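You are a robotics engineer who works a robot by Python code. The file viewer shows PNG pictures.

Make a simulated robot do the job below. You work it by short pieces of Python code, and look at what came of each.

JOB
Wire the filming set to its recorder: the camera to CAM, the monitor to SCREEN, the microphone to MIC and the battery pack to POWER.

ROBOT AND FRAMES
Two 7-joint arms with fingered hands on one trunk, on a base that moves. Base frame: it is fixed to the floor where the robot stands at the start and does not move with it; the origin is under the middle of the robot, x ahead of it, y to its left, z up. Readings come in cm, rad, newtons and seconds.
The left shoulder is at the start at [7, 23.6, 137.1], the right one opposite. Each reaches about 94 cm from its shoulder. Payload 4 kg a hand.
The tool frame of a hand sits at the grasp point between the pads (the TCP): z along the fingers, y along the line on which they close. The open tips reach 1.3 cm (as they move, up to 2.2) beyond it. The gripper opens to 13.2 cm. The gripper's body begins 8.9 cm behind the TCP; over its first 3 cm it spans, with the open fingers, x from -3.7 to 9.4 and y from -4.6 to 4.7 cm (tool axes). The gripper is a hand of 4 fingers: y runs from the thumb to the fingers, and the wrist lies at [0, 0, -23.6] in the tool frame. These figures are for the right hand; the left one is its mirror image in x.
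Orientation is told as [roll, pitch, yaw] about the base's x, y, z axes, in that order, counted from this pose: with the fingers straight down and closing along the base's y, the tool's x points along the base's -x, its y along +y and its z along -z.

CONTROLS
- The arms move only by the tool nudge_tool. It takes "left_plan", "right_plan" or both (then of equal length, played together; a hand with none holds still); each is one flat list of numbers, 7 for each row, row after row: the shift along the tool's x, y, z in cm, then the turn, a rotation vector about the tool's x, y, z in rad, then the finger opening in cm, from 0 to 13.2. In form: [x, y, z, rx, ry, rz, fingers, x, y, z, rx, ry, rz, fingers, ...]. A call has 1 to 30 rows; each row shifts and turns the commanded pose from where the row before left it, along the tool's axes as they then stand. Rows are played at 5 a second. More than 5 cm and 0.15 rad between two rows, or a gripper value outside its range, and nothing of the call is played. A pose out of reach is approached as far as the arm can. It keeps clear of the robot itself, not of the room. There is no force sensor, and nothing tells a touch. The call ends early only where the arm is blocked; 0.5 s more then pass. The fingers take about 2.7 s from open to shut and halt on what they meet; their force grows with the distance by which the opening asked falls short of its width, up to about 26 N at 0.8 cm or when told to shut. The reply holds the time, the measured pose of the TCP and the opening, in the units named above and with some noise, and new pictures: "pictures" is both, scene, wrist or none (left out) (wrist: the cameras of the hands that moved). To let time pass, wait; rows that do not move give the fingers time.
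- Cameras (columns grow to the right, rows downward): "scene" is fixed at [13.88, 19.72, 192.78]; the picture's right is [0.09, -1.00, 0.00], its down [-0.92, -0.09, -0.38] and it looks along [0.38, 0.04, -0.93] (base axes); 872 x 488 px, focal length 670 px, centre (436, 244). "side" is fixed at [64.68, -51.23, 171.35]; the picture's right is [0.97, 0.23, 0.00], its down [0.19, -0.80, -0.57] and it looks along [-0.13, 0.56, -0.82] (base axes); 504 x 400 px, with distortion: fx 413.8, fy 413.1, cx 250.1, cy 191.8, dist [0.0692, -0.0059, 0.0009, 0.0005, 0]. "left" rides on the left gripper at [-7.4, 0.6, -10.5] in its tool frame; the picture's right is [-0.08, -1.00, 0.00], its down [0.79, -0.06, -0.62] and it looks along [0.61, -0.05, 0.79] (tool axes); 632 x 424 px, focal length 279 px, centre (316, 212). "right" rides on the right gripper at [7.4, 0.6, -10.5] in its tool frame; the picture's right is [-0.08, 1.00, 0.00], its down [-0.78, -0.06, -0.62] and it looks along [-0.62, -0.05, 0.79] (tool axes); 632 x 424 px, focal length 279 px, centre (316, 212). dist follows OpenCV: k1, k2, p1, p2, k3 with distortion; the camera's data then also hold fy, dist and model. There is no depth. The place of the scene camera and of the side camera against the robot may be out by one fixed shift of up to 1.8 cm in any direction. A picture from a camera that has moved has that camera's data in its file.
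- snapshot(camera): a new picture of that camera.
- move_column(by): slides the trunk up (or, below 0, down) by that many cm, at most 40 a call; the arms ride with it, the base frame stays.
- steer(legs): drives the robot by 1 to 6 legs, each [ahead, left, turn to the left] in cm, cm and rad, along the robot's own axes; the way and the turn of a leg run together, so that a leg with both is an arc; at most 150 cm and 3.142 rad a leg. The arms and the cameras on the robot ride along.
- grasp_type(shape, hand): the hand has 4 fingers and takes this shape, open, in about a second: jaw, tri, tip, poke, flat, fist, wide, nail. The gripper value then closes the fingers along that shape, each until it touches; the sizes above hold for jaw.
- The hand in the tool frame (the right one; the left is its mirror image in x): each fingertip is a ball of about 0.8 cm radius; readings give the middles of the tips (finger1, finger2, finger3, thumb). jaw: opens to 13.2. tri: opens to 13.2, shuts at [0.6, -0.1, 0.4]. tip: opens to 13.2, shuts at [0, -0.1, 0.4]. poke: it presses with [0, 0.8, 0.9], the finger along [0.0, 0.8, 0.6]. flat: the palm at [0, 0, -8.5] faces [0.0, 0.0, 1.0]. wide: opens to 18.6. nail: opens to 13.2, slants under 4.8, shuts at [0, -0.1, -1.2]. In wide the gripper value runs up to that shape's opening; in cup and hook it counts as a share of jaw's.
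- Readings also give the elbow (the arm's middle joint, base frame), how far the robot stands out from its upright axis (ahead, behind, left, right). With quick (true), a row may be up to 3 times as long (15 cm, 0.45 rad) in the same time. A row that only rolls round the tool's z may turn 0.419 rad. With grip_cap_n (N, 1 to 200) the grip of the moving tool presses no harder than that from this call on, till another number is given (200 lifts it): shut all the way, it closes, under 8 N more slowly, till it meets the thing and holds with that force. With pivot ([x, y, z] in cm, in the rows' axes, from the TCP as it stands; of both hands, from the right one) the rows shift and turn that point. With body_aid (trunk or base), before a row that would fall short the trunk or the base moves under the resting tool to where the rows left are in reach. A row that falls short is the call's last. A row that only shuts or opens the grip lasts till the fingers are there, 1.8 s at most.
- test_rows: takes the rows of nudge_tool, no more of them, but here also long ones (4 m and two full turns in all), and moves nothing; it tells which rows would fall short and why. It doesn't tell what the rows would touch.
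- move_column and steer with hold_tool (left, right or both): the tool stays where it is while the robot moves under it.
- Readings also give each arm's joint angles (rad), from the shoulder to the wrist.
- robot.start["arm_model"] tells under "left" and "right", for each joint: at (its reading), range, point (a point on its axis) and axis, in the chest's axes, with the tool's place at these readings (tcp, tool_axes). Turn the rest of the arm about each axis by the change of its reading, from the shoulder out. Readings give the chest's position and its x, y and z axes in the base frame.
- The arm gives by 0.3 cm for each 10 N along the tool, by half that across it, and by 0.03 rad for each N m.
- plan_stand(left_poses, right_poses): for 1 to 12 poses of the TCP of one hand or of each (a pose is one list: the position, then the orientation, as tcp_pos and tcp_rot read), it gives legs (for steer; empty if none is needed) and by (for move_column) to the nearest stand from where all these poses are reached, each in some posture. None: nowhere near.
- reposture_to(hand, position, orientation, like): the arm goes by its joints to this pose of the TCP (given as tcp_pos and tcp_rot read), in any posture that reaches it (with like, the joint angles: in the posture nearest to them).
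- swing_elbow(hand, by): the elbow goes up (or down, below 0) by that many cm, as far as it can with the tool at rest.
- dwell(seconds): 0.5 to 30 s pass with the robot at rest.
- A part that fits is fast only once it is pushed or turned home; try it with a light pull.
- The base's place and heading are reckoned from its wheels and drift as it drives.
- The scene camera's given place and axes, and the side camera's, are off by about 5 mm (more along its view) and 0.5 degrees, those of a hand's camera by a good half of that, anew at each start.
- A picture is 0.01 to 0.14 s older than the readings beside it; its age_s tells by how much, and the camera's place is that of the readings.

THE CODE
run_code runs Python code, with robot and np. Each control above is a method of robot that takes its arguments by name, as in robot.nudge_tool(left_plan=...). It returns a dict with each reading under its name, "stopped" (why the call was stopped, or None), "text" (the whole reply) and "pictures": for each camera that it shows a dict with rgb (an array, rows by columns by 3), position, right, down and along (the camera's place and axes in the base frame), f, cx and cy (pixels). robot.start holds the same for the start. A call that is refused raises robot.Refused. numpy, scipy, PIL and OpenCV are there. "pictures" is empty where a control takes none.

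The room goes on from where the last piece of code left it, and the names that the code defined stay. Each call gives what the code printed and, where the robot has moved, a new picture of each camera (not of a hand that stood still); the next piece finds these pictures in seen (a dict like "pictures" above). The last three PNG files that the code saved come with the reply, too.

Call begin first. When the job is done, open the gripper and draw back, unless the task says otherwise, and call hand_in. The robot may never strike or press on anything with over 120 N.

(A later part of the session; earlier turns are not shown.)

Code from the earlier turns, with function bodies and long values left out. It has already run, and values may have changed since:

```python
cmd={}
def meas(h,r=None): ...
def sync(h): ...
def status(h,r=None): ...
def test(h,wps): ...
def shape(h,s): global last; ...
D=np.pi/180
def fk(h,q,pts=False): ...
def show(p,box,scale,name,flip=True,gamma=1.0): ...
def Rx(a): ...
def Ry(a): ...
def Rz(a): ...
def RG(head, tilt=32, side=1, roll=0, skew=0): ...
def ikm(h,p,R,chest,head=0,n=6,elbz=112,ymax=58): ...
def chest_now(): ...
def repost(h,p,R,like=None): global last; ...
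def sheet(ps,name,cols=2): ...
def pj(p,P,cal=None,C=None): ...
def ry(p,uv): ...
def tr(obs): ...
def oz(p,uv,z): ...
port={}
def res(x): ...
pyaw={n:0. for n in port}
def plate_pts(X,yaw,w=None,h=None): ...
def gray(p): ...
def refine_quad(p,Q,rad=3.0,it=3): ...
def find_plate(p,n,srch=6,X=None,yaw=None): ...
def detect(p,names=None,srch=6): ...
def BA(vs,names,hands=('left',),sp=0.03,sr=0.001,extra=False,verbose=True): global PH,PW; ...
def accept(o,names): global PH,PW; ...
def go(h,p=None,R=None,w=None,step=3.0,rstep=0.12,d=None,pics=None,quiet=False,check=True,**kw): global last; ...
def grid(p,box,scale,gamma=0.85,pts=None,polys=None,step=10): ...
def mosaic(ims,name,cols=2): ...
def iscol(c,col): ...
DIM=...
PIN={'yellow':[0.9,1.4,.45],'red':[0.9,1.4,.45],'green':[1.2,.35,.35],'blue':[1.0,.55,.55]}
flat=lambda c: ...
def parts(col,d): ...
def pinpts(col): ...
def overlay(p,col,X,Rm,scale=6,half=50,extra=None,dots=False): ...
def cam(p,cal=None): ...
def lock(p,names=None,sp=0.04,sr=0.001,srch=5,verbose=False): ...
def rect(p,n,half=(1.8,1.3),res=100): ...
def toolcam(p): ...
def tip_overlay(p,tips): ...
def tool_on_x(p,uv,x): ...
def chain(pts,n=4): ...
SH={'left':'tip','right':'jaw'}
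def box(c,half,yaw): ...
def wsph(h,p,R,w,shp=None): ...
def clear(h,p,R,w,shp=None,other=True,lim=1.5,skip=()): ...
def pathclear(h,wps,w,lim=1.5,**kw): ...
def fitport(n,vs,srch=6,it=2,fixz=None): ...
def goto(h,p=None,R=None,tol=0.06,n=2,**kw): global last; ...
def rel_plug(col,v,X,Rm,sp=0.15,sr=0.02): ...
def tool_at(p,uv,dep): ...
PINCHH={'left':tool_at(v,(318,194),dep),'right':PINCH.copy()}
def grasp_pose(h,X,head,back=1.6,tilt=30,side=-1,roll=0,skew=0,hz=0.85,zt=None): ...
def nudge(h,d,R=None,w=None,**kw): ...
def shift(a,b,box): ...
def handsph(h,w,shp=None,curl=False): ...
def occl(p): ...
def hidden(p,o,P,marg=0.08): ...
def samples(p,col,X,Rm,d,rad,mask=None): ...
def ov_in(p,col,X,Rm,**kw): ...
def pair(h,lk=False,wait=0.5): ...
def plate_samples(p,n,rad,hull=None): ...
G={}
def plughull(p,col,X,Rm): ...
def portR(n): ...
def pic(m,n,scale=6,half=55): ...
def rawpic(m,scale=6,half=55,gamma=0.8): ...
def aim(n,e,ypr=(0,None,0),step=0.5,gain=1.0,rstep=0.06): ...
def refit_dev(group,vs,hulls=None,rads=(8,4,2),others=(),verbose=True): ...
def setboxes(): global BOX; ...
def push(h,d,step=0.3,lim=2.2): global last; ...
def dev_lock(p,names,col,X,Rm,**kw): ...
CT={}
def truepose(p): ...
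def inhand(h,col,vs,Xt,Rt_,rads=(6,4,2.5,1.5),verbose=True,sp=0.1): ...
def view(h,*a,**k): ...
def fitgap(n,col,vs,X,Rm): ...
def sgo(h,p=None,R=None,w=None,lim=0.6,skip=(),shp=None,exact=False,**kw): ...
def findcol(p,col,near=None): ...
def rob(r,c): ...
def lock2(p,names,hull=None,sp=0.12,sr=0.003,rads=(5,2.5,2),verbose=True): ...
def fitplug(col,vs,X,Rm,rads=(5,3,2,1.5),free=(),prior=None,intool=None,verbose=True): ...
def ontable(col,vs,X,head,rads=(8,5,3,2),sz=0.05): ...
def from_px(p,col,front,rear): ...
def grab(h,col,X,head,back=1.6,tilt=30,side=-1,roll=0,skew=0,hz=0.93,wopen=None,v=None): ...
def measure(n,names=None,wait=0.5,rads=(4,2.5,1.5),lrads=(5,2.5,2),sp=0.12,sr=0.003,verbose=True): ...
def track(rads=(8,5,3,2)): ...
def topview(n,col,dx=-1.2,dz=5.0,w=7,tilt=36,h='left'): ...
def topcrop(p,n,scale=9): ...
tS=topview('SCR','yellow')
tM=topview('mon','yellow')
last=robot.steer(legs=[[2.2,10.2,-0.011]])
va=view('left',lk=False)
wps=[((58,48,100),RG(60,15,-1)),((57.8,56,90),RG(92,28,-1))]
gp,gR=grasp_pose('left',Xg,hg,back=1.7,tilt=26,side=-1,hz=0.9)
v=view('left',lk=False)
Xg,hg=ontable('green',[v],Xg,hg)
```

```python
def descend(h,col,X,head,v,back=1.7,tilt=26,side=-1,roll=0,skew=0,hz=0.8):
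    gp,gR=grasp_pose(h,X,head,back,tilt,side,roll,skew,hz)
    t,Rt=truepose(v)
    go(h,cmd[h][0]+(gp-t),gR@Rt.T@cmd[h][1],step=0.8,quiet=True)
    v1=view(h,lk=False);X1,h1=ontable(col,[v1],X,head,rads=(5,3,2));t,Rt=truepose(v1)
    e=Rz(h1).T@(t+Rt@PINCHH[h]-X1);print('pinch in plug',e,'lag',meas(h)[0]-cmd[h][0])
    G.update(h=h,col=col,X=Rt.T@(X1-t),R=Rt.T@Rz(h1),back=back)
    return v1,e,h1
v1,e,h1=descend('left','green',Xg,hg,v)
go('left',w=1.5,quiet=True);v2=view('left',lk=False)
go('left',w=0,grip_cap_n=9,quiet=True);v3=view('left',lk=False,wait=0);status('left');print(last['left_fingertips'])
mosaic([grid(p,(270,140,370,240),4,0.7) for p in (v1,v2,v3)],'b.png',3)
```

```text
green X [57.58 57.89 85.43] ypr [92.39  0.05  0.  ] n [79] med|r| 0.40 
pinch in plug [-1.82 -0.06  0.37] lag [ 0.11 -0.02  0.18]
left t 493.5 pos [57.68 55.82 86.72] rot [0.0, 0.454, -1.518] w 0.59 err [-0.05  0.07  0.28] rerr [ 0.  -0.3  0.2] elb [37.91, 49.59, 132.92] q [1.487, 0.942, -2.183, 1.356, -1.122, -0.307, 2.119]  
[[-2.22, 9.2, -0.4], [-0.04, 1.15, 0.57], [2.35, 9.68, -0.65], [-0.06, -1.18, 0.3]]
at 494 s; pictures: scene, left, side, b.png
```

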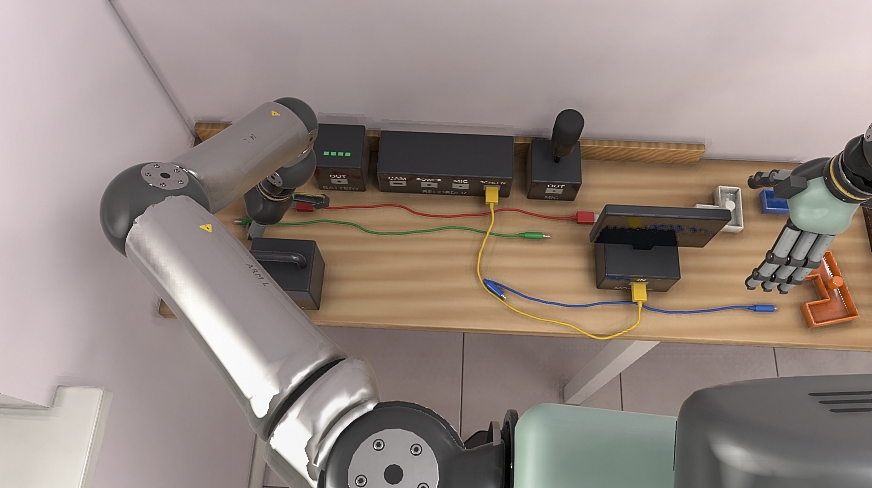

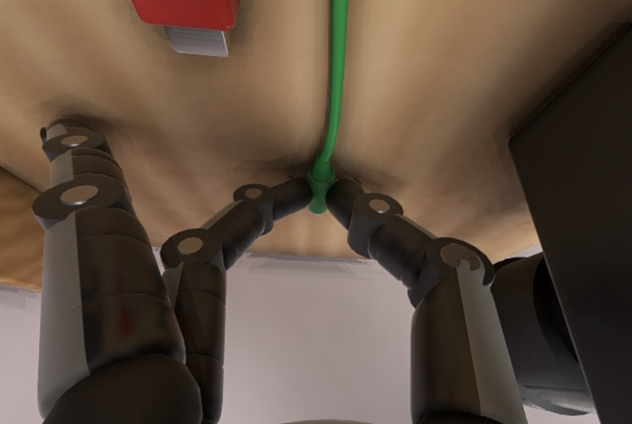

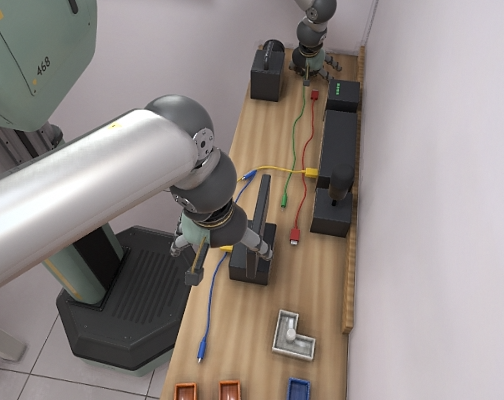

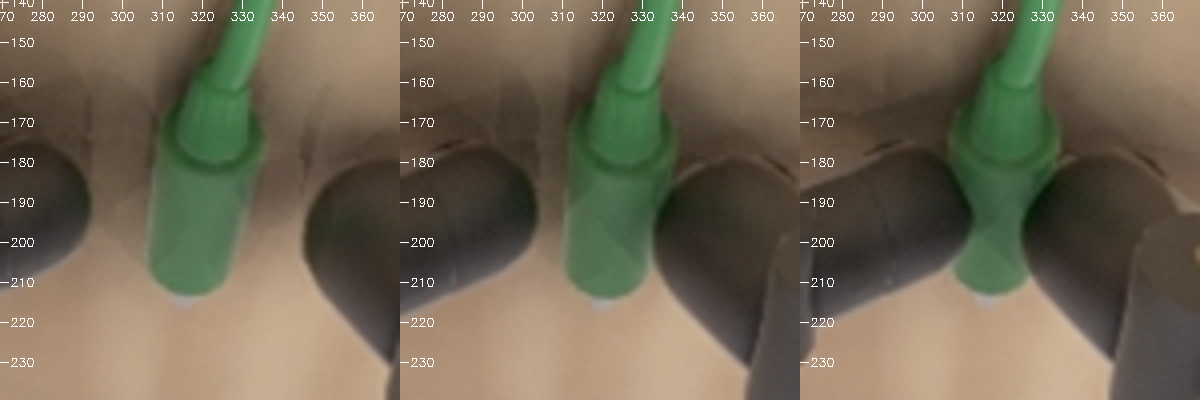

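```python
nudge('left',(0,0,1.2),step=0.4);v4=view('left',lk=False);v5=view('left',lk=False,wait=1.5);print(last['left_width'],last['left_fingertips'])
mosaic([grid(p,(270,140,370,240),4,0.7) for p in (v3,v4,v5)],'b.png',3)
```

```text
left t 494.6 pos [57.75 55.7  87.58] rot [0.002, 0.454, -1.516] w 0.54 err [ 0.02 -0.05 -0.06] rerr [ 0.  -0.4  0.2] elb [37.14, 50.11, 133.36] q [1.511, 0.96, -2.175, 1.382, -1.147, -0.314, 2.121]  
0.59 [[-2.39, 8.7, -0.19], [-0.04, 1.15, 0.57], [2.31, 8.99, -0.27], [0.02, -1.16, 0.27]]
at 497 s; pictures: scene, left, side, b.png
```

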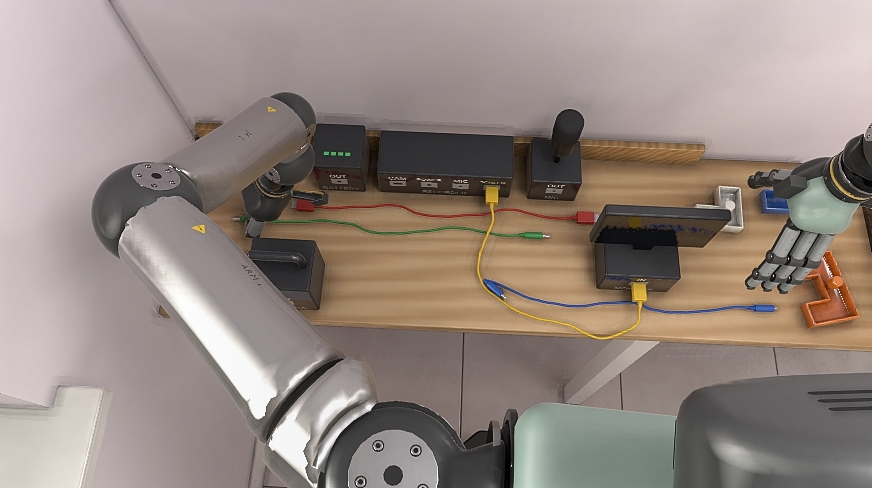

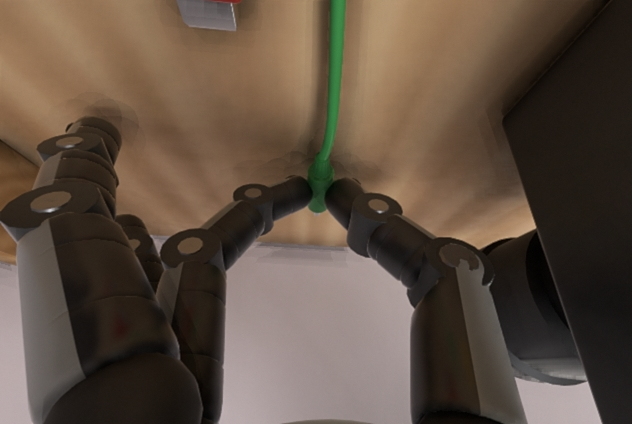

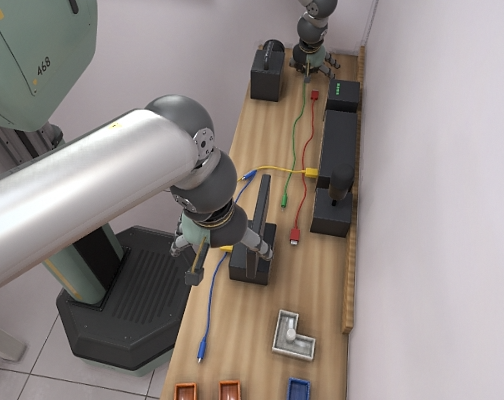

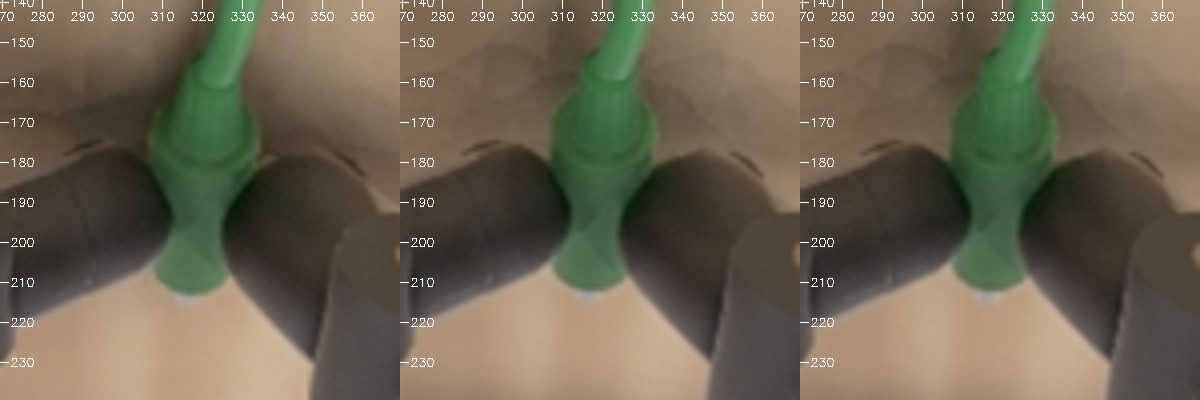

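```python
G['names']=['MIC','POW','CAM']
def port_pose(h,n,gap,roll,tilt=26,side=-1,back=1.8,skew=0):
    R=RG(pyaw[n]/D,tilt,side,roll=roll,skew=skew);c=port[n]+portR(n)@[-gap-back,0,0]+Rz(pyaw[n]/D)@Rx(side*roll)@[0,0,0.37];return c-R@PINCHH[h],R
for roll in (20,28,35,42):
    p,R=port_pose('left','MIC',0,roll);print(roll,clear('left',p,R,0.6,shp='held'),clear('left',p,R,2.0,shp='tip',lim=0.8))
wps=[((58.3,54,92),RG(92,26,-1)),((59.5,43,93),RG(70,26,-1)),((59,33,93),RG(30,26,-1,roll=10)),((58,23,91),RG(3,26,-1,roll=35)),port_pose('left','MIC',3.5,35)]
print(pathclear('left',wps,0.6,shp='held',lim=1.5));test('left',wps)
```

```text
20 [(-0.14, 'rec', 'f3'), (0.92, 'pSCR', 'f1'), (0.93, 'rec', 'th'), (0.99, 'rec', 'f2'), (1.49, 'cSCR', 'f1')] []
28 [(0.77, 'rec', 'f3'), (0.93, 'rec', 'th'), (0.99, 'rec', 'f2')] []
35 [(0.93, 'rec', 'th'), (0.99, 'rec', 'f2'), (1.48, 'rec', 'f3')] []
42 [(0.93, 'rec', 'th'), (0.99, 'rec', 'f2')] []
[(-1.78, 'bat', 'f1'), (-1.54, 'bat', 'f3'), (-0.14, 'rec', 'f1'), (0.14, 'table', 'f1'), (1.04, 'rec', 'f3'), (1.18, 'table', 'f2'), (1.18, 'table', 'th')]
7 every row is in reach
left fingertips at the last pose, as now bent (base frame): [[58.9, 13.2, 94.1], [61.0, 19.8, 90.1], [63.0, 14.3, 96.0], [60.8, 21.8, 89.0]]
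at 497 s; pictures: scene, side
```

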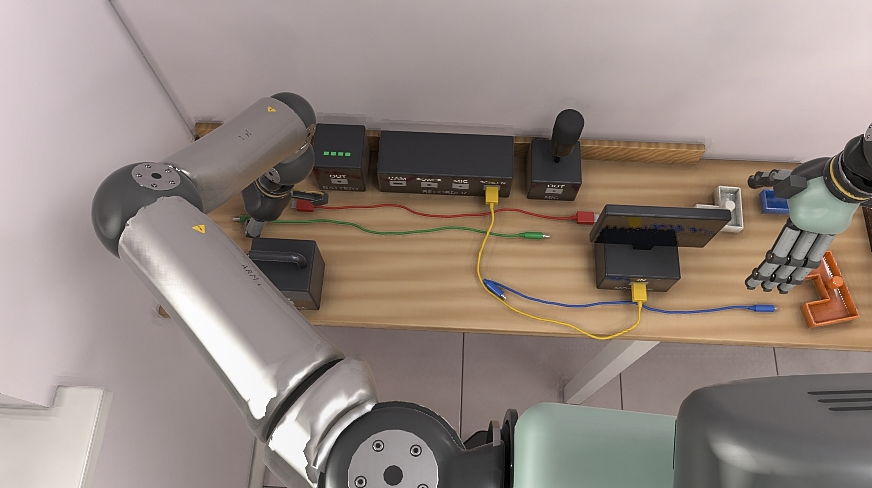

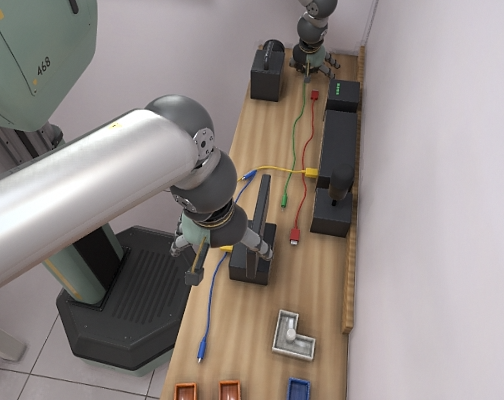

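```python
nudge('left',(0.3,0,1.5),step=0.8)
wps=[((58.3,54,98.5),RG(92,26,-1)),((58.5,42,98.5),RG(65,26,-1)),((57.5,32,96),RG(25,26,-1,roll=10)),((57.5,23,92),RG(3,26,-1,roll=32)),port_pose('left','MIC',3.8,32)]
print(pathclear('left',wps,0.6,shp='held',lim=1.5))
ims=[]
for p,R in wps:
    sgo('left',p,R,step=2,shp='held');pv=track(rads=(5,3,2));ims.append(grid(pv,(270,140,370,240),3,0.7))
m=measure('MIC');mosaic(ims,'a.png',5);mosaic([pic(m,'MIC'),rawpic(m)],'b.png')
```

```text
left t 497.4 pos [58.08 55.59 89.24] rot [0.002, 0.454, -1.516] w 0.58 err [ 0.05 -0.16  0.1 ] rerr [ 0.  -0.4  0.2] elb [36.95, 50.25, 134.14] q [1.539, 0.972, -2.162, 1.401, -1.183, -0.312, 2.121]  
[]
left t 498.8 pos [58.17 54.01 98.66] rot [0.003, 0.452, -1.539] w 0.51 err [-0.13  0.01  0.16] rerr [-0.1 -0.2 -0.3] elb [35.31, 51.56, 138.39] q [1.733, 1.044, -2.112, 1.573, -1.414, -0.3, 2.164]  
no edges
tip [58.16 57.36 97.45] ypr [91.17  0.15  0.17] pinch in plug [-1.82 -0.06  0.37] n [0]
left t 501.0 pos [58.52 41.87 98.8 ] rot [0.002, 0.455, -2.001] w 0.0 err [ 0.02 -0.13  0.3 ] rerr [ 0.  -0.1  0.3] elb [37.39, 49.93, 139.6] q [1.796, 0.955, -2.175, 1.927, -1.363, -0.417, 2.128]  
no edges
tip [59.99 45.08 97.49] ypr [64.54 -0.23 -0.02] pinch in plug [-1.82 -0.06  0.37] n [0]
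left t 502.8 pos [57.52 31.9  96.06] rot [0.192, 0.454, -2.62] w 0.0 err [ 0.02 -0.1   0.06] rerr [ 0.3 -0.3  0.1] elb [31.19, 54.28, 136.81] q [1.621, 1.176, -2.133, 2.168, -0.812, -0.672, 1.267]  
no edges
tip [60.74 33.31 94.88] ypr [24.43 -0.58 -9.65] pinch in plug [-1.82 -0.06  0.37] n [0]
left t 504.3 pos [57.62 22.94 92.01] rot [0.606, 0.388, -2.837] w 0.0 err [ 0.12 -0.06  0.01] rerr [ 0.2 -0.4 -0. ] elb [29.21, 54.94, 133.2] q [1.386, 1.23, -2.155, 2.026, -0.157, -0.23, 0.648]  
no edges
tip [61.09 22.65 91.  ] ypr [  2.33  -0.9  -31.61] pinch in plug [-1.82 -0.06  0.37] n [0]
left t 505.4 pos [60.47 20.97 89.82] rot [0.607, 0.388, -2.839] w 0.0 err [0.12 0.03 0.02] rerr [ 0.1 -0.4  0.2] elb [32.95, 52.96, 131.84] q [1.335, 1.103, -2.128, 1.915, -0.129, -0.229, 0.691]  
no edges
tip [63.88 20.4  88.87] ypr [  2.22  -0.85 -31.71] pinch in plug [-1.82 -0.06  0.37] n [0]
no edges
  lock {'MIC': 37, 'POW': 16} dv [-0.04  0.05  0.04] [0.02 0.   0.01] med 0.05
t 505.9 tip [-2.67 -0.06  0.08] front [-3.87 -0.05  0.07] ypr [ -0.5  -0.9 -31.7] pinch in plug [-1.82 -0.06  0.37] n 0 w 0.0 lag [0.12 0.03 0.04]
at 506 s; pictures: scene, left, side, a.png, b.png
```

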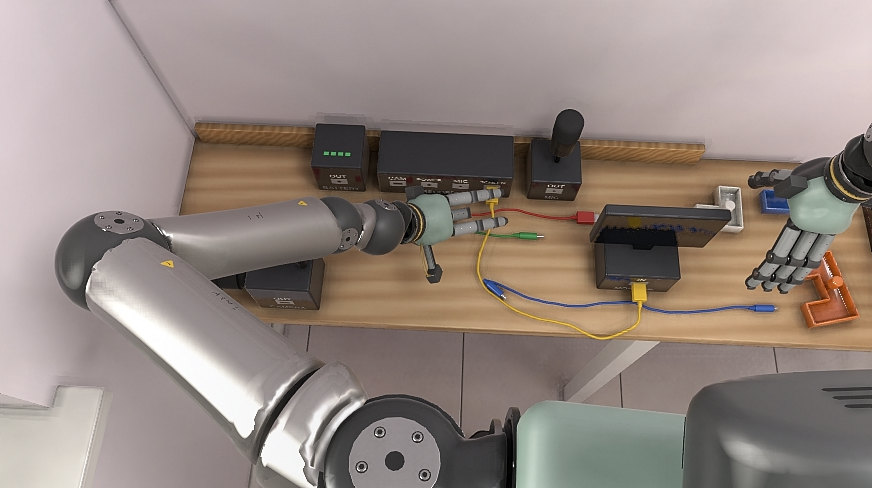

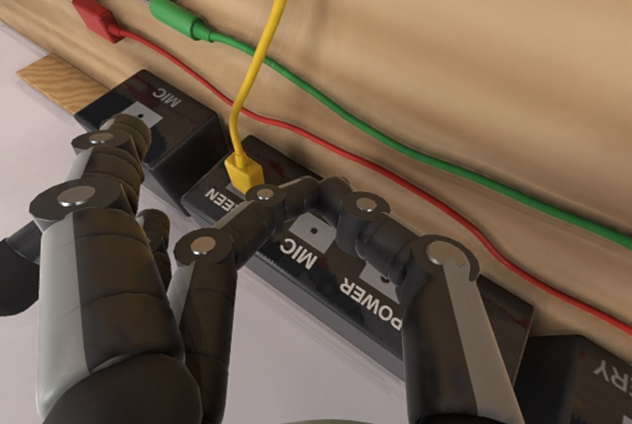

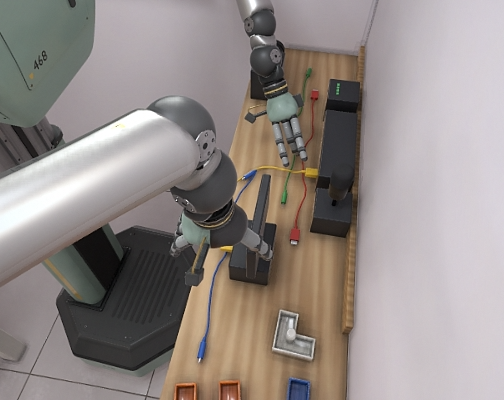

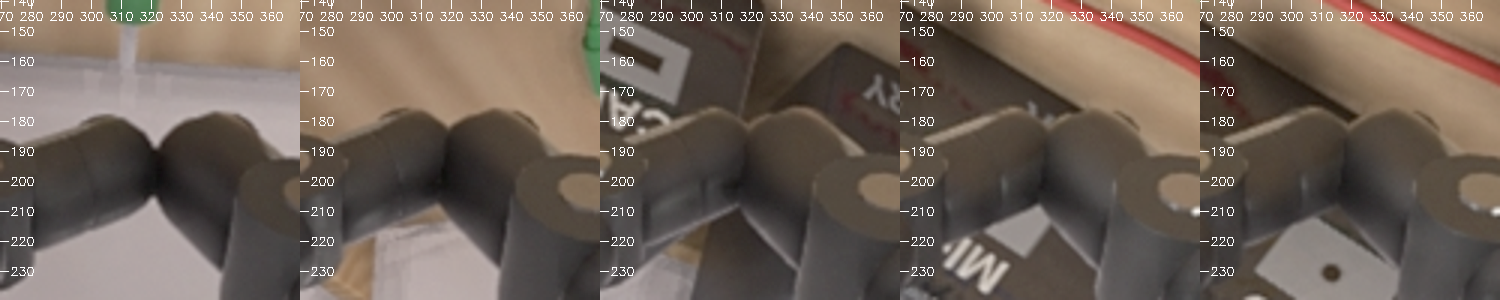

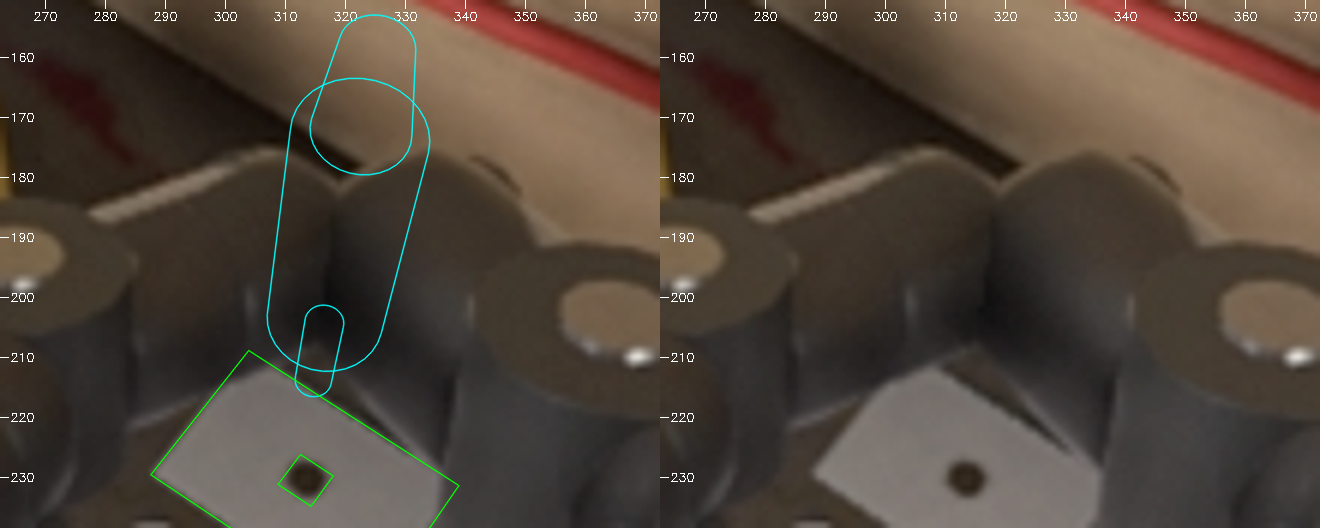

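```python
import inspect
DIM['blue']=DIM['green'].copy()
print(DIM, PIN, PINCHH, G)
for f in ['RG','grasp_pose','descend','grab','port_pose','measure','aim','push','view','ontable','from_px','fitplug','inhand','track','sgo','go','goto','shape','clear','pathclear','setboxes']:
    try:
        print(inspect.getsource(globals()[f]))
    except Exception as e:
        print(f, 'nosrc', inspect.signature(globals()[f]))
```

```text
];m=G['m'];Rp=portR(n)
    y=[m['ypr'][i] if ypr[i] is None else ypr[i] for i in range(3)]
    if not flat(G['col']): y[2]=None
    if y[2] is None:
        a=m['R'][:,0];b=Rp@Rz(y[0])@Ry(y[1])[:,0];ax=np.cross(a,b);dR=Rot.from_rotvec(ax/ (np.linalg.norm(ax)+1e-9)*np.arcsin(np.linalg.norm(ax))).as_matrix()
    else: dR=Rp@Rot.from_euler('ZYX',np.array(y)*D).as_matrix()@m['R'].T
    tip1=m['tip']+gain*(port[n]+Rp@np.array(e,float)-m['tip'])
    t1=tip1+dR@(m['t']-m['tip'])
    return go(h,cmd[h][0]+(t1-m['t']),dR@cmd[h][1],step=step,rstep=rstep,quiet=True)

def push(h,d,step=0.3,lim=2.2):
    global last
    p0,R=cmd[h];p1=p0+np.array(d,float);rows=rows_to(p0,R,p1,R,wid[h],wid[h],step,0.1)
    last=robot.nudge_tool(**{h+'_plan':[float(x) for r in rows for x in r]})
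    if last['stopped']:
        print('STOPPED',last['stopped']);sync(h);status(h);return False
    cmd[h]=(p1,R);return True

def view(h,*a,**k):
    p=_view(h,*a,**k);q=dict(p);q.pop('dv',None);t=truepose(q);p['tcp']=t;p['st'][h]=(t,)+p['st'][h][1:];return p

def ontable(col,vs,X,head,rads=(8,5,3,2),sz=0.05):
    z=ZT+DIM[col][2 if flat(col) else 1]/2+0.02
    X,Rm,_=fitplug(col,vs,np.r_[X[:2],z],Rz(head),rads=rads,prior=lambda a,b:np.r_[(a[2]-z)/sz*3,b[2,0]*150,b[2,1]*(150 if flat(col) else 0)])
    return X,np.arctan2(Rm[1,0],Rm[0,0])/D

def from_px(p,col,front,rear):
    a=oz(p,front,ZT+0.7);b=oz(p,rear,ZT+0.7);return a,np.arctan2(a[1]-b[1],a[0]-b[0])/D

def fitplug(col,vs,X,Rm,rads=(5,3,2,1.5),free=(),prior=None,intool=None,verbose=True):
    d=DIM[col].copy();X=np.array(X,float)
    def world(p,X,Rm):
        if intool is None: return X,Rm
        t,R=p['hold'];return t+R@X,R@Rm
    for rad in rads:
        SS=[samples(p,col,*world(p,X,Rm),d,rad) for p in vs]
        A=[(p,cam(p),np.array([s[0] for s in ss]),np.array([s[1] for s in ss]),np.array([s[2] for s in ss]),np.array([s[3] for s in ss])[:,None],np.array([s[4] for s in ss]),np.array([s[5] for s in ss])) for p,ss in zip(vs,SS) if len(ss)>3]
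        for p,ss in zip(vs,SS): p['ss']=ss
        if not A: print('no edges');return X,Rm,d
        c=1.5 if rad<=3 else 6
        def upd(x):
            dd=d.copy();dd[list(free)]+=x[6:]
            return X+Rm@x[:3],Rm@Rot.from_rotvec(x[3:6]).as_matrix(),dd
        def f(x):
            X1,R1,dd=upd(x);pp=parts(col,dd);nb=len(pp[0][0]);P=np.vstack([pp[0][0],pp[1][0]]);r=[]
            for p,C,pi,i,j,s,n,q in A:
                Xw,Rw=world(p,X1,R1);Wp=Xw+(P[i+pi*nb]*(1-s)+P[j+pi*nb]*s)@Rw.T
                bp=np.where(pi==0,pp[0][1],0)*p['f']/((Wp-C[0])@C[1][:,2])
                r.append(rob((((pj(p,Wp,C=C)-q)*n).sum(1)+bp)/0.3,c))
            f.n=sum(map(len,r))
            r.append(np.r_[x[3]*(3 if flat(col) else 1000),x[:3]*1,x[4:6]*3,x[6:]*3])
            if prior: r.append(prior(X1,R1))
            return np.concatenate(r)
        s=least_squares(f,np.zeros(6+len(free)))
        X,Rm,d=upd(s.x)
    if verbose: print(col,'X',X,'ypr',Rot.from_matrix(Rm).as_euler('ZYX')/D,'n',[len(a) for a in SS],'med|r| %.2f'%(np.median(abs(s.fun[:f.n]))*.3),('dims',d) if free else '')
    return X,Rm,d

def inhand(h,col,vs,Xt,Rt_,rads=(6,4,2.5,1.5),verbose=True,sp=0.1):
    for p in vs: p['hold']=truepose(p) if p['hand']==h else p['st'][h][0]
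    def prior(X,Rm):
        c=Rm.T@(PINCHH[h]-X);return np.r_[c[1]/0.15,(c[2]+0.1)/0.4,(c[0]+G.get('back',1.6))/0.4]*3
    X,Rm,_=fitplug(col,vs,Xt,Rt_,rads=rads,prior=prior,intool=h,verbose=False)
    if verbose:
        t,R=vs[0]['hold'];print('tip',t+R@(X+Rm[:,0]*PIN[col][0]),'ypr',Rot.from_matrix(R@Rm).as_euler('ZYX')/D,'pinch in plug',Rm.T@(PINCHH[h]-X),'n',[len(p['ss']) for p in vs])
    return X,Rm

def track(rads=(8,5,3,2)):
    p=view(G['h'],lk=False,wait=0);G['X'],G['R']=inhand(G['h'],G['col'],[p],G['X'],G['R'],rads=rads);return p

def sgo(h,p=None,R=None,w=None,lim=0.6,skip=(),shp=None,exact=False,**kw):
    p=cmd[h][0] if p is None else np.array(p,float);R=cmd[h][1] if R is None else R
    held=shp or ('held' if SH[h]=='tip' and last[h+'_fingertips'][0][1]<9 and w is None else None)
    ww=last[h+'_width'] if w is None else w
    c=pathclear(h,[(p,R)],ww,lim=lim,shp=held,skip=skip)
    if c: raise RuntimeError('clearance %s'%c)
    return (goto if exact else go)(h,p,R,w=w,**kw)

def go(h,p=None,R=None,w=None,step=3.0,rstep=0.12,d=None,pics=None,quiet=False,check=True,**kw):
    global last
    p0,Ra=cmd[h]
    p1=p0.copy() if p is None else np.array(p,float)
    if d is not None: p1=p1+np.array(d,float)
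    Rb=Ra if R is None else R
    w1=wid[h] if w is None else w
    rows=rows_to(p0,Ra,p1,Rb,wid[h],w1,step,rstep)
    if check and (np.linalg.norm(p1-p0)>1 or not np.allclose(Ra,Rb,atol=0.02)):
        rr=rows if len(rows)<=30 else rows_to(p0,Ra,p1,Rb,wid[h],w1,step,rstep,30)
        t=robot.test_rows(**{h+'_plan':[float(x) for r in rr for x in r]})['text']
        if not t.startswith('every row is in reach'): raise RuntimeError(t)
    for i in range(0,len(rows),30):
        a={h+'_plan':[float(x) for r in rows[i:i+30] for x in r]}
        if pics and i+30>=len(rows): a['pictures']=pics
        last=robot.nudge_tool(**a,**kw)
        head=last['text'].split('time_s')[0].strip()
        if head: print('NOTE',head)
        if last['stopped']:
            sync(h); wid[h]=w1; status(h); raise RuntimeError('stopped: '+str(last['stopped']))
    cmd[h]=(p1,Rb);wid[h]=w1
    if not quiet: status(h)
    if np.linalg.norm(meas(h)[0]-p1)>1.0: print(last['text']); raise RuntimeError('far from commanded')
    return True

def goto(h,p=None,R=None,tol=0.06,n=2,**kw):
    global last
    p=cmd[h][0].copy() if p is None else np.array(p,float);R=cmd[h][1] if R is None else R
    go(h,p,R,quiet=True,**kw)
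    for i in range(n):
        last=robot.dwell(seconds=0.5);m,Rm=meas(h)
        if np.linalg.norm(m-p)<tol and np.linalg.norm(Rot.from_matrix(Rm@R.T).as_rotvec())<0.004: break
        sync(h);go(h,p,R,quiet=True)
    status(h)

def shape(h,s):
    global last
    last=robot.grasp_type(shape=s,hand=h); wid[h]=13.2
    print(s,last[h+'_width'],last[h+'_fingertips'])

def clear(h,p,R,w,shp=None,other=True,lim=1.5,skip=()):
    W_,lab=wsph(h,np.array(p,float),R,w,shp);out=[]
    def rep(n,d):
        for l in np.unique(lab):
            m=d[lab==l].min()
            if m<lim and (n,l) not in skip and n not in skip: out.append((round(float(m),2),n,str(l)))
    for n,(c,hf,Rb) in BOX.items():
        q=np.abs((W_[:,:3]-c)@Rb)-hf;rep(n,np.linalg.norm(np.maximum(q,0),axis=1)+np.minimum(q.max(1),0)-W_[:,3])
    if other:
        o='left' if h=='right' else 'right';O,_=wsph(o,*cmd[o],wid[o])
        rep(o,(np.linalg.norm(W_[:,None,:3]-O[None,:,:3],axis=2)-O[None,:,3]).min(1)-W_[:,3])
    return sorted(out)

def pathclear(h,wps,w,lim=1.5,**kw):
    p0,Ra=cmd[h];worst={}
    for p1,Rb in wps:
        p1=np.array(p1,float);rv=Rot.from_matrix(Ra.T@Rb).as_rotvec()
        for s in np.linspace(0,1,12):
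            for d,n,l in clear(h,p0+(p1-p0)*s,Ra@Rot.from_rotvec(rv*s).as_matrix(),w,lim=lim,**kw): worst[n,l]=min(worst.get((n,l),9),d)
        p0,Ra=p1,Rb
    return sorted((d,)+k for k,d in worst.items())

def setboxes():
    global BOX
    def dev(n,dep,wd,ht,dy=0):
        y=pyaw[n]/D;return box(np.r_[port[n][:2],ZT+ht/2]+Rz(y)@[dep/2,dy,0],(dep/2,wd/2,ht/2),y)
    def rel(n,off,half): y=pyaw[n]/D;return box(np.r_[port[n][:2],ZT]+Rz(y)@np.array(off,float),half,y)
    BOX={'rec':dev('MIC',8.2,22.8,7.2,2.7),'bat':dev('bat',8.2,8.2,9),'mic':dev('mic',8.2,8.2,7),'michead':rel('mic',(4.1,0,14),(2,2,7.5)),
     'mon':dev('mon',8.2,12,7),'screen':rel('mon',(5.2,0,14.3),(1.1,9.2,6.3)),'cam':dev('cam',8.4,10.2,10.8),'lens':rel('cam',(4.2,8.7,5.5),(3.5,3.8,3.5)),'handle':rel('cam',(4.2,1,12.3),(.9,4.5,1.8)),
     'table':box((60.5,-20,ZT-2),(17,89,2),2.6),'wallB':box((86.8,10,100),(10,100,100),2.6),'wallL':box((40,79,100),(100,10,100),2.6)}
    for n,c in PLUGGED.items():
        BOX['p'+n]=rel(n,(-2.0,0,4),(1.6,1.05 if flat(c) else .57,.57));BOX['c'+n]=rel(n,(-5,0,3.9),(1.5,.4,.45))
at 506 s; pictures: none, as the robot has not moved
```

```python
from PIL import Image
ps=robot.snapshot(camera='scene')['pictures']['scene']; pd=robot.snapshot(camera='side')['pictures']['side']; pl=robot.snapshot(camera='left')['pictures']['left']
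Image.fromarray(ps['rgb']).resize((1744,976),Image.LANCZOS).save('a.png')
Image.fromarray(pd['rgb']).resize((1008,800),Image.LANCZOS).save('b.png')
Image.fromarray(pl['rgb']).resize((1264,848),Image.LANCZOS).save('c.png')
```

```text
at 506 s; pictures: a.png, b.png, c.png
```

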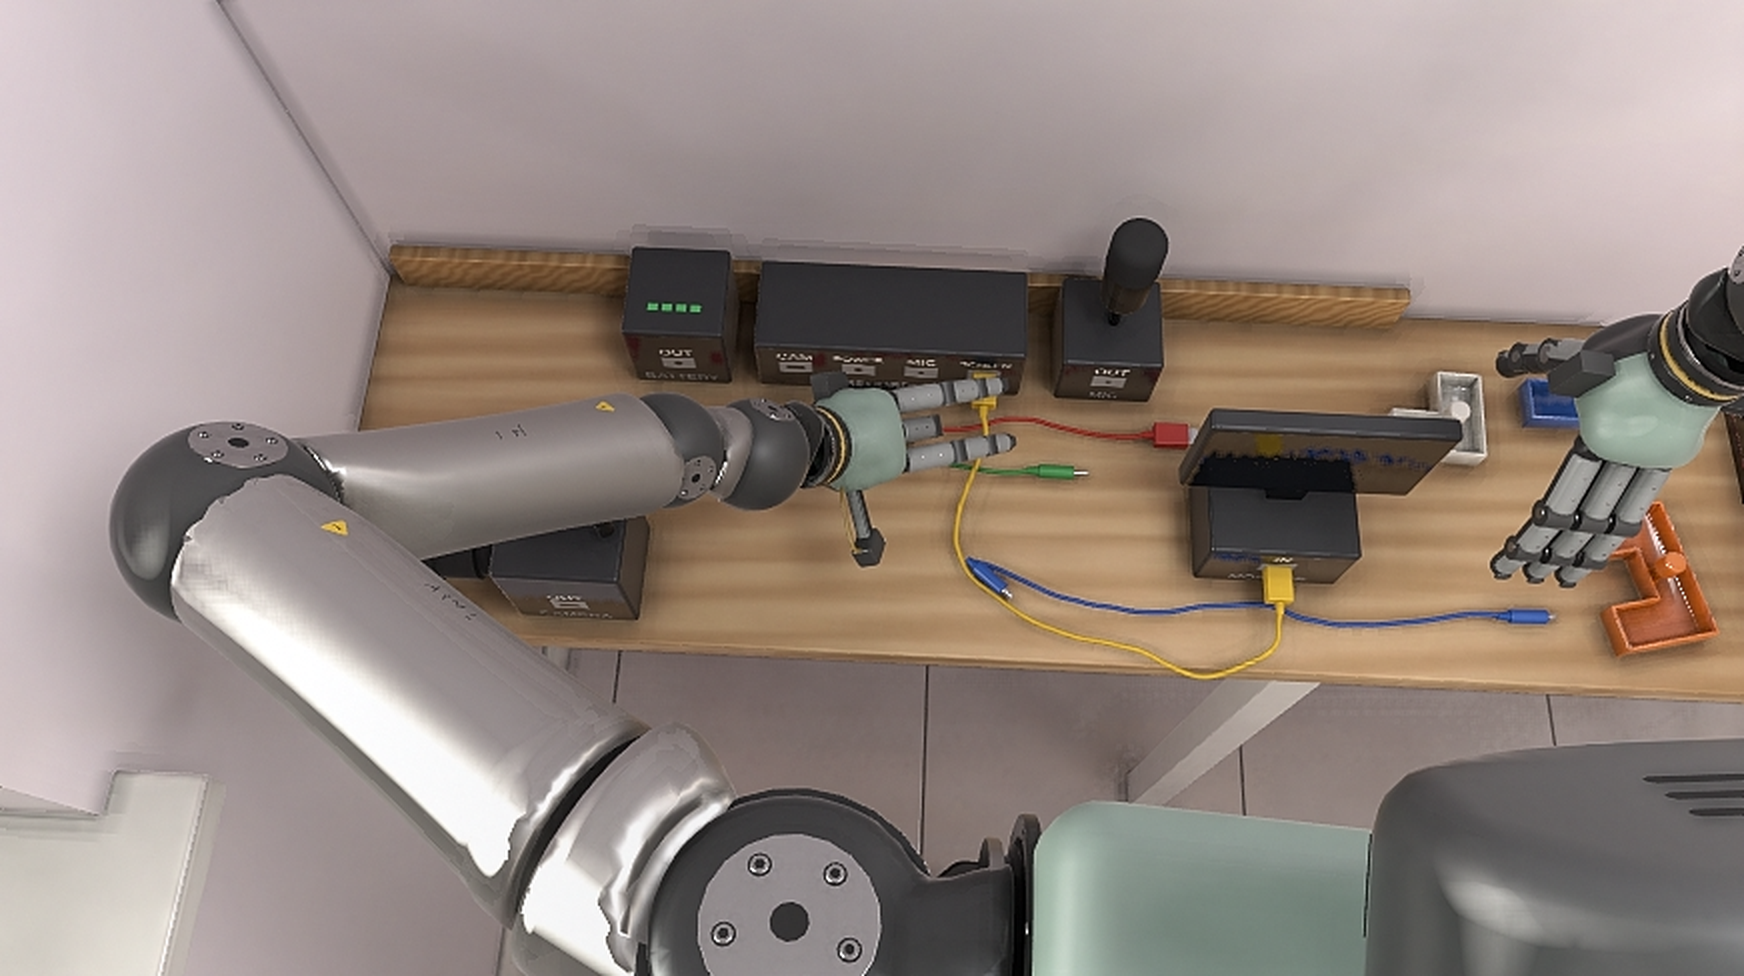

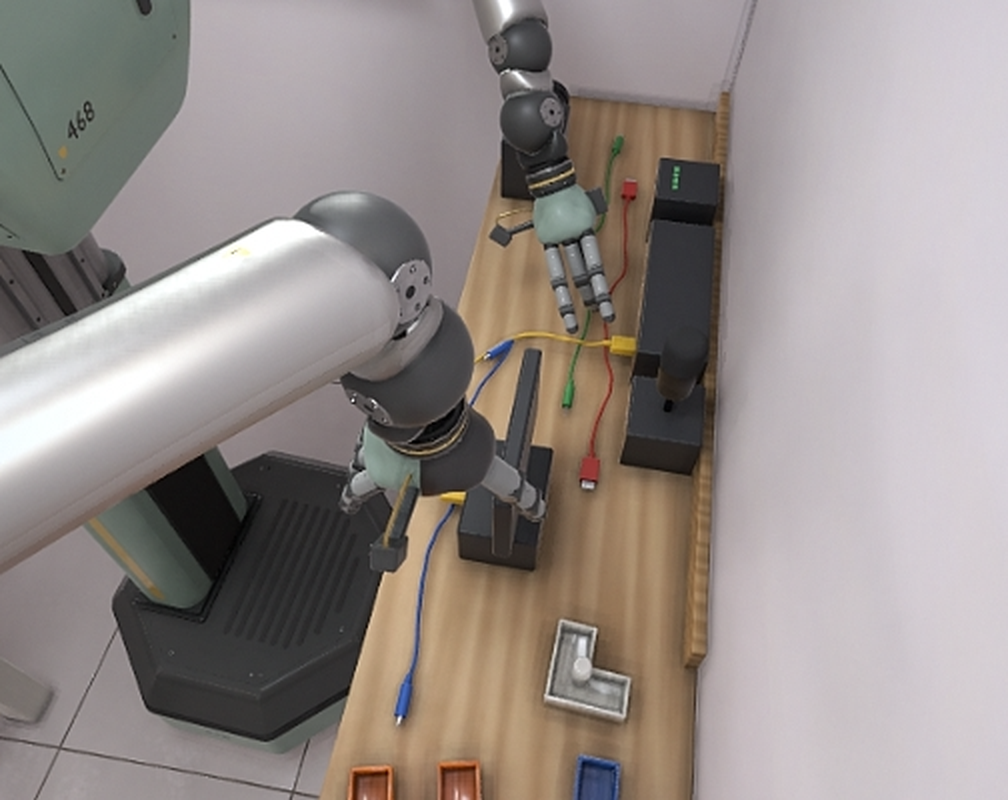

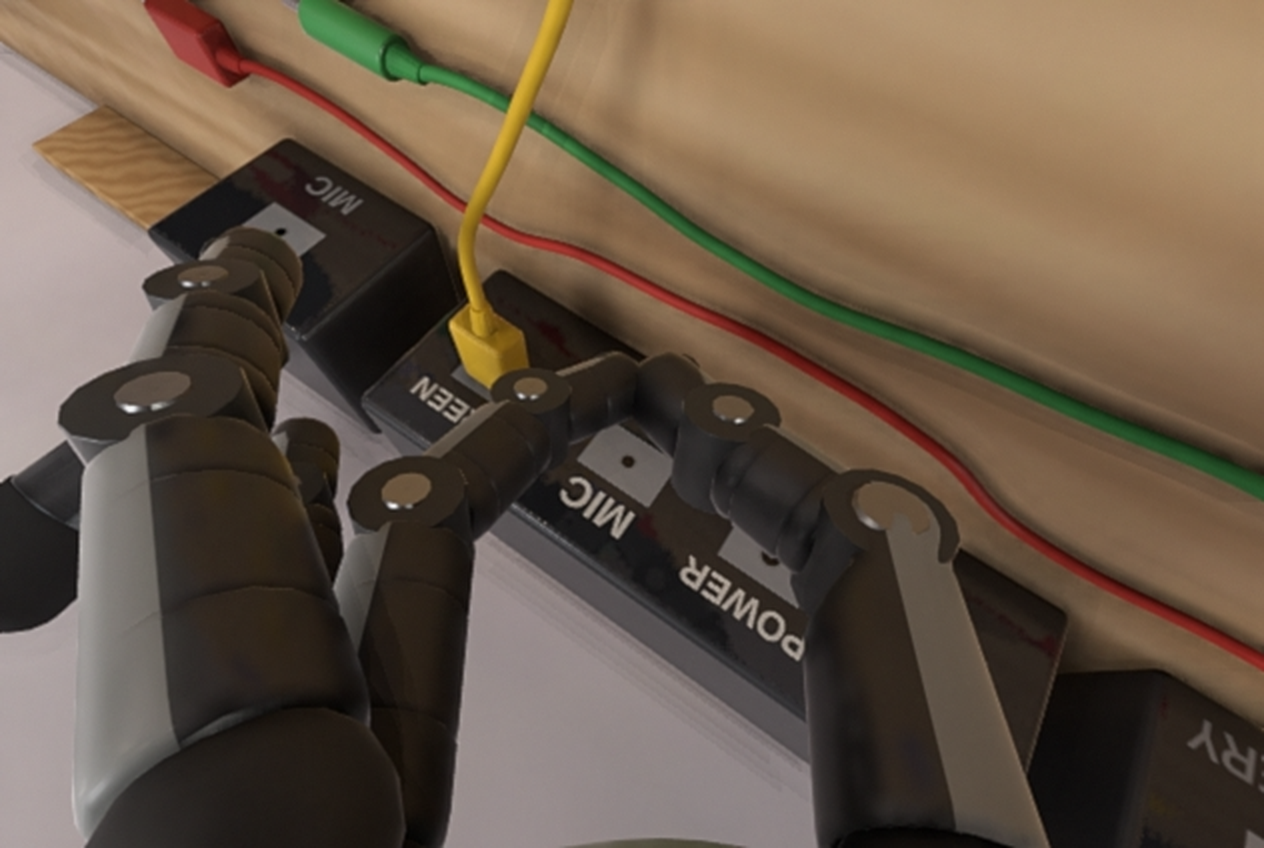

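```python
G={k:v for k,v in G.items() if k!='m'}
print(DIM,PIN,PINCHH,G.get('names'))
sgo('left',(56,24,99),RG(2.7,10,-1,roll=10),shp='held')
shape('left','nail');SH['left']='nail'
vs=[]
for w in (4.8,2.2,1.1,0):
    go('left',w=w,quiet=True,grip_cap_n=200)
    v=view('left',lk=False);vs.append(v);print(w,last['left_width'],last['left_fingertips'])
mosaic([grid(v,(230,110,410,270),4) for v in vs],'a.png')
```

```text
{'yellow': array([2.94, 2.08, 1.1 , 1.  , 0.36, 0.26]), 'red': array([2.94, 2.05, 1.09, 1.  , 0.36, 0.26]), 'green': array([3.03, 1.15, 1.13, 1.03, 0.38, 0.26]), 'blue': array([3.03, 1.15, 1.13, 1.03, 0.38, 0.26])} {'yellow': [0.85, 1.4, 0.45], 'red': [0.85, 1.4, 0.45], 'green': [1.2, 0.35, 0.35], 'blue': [1.0, 0.55, 0.55]} {'left': array([ 0.14, -0.01,  0.9 ]), 'right': array([ 0.  , -0.1 ,  0.47])} ['MIC', 'POW', 'CAM']
left t 507.2 pos [56.01 23.97 99.05] rot [0.178, 0.18, -3.065] w 0.0 err [ 0.01 -0.03  0.05] rerr [-0.  -0.5 -0.1] elb [35.49, 51.39, 139.02] q [1.716, 1.038, -2.035, 2.101, -0.993, -0.185, 1.061]  
nail 13.14 [[-2.27, 10.01, -0.99], [0.07, 6.83, 0.75], [2.28, 9.39, -0.51], [0.03, -6.9, 0.63]]
4.8 4.88 [[-2.29, 10.19, -1.11], [0.01, 3.2, -1.07], [2.23, 10.28, -1.21], [0.01, -3.39, -1.14]]
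2.2 2.25 [[-2.25, 10.09, -1.08], [0.01, 1.93, -1.05], [2.34, 10.1, -0.93], [-0.01, -2.12, -1.27]]
1.1 1.16 [[-2.3, 10.02, -1.12], [-0.04, 1.24, -1.08], [2.31, 10.14, -1.0], [-0.03, -1.58, -1.3]]
0 0.0 [[-2.29, 9.0, -0.23], [-0.01, 0.39, -1.19], [2.33, 9.01, -0.31], [-0.01, -0.66, -1.45]]
at 517 s; pictures: scene, left, side, a.png
```

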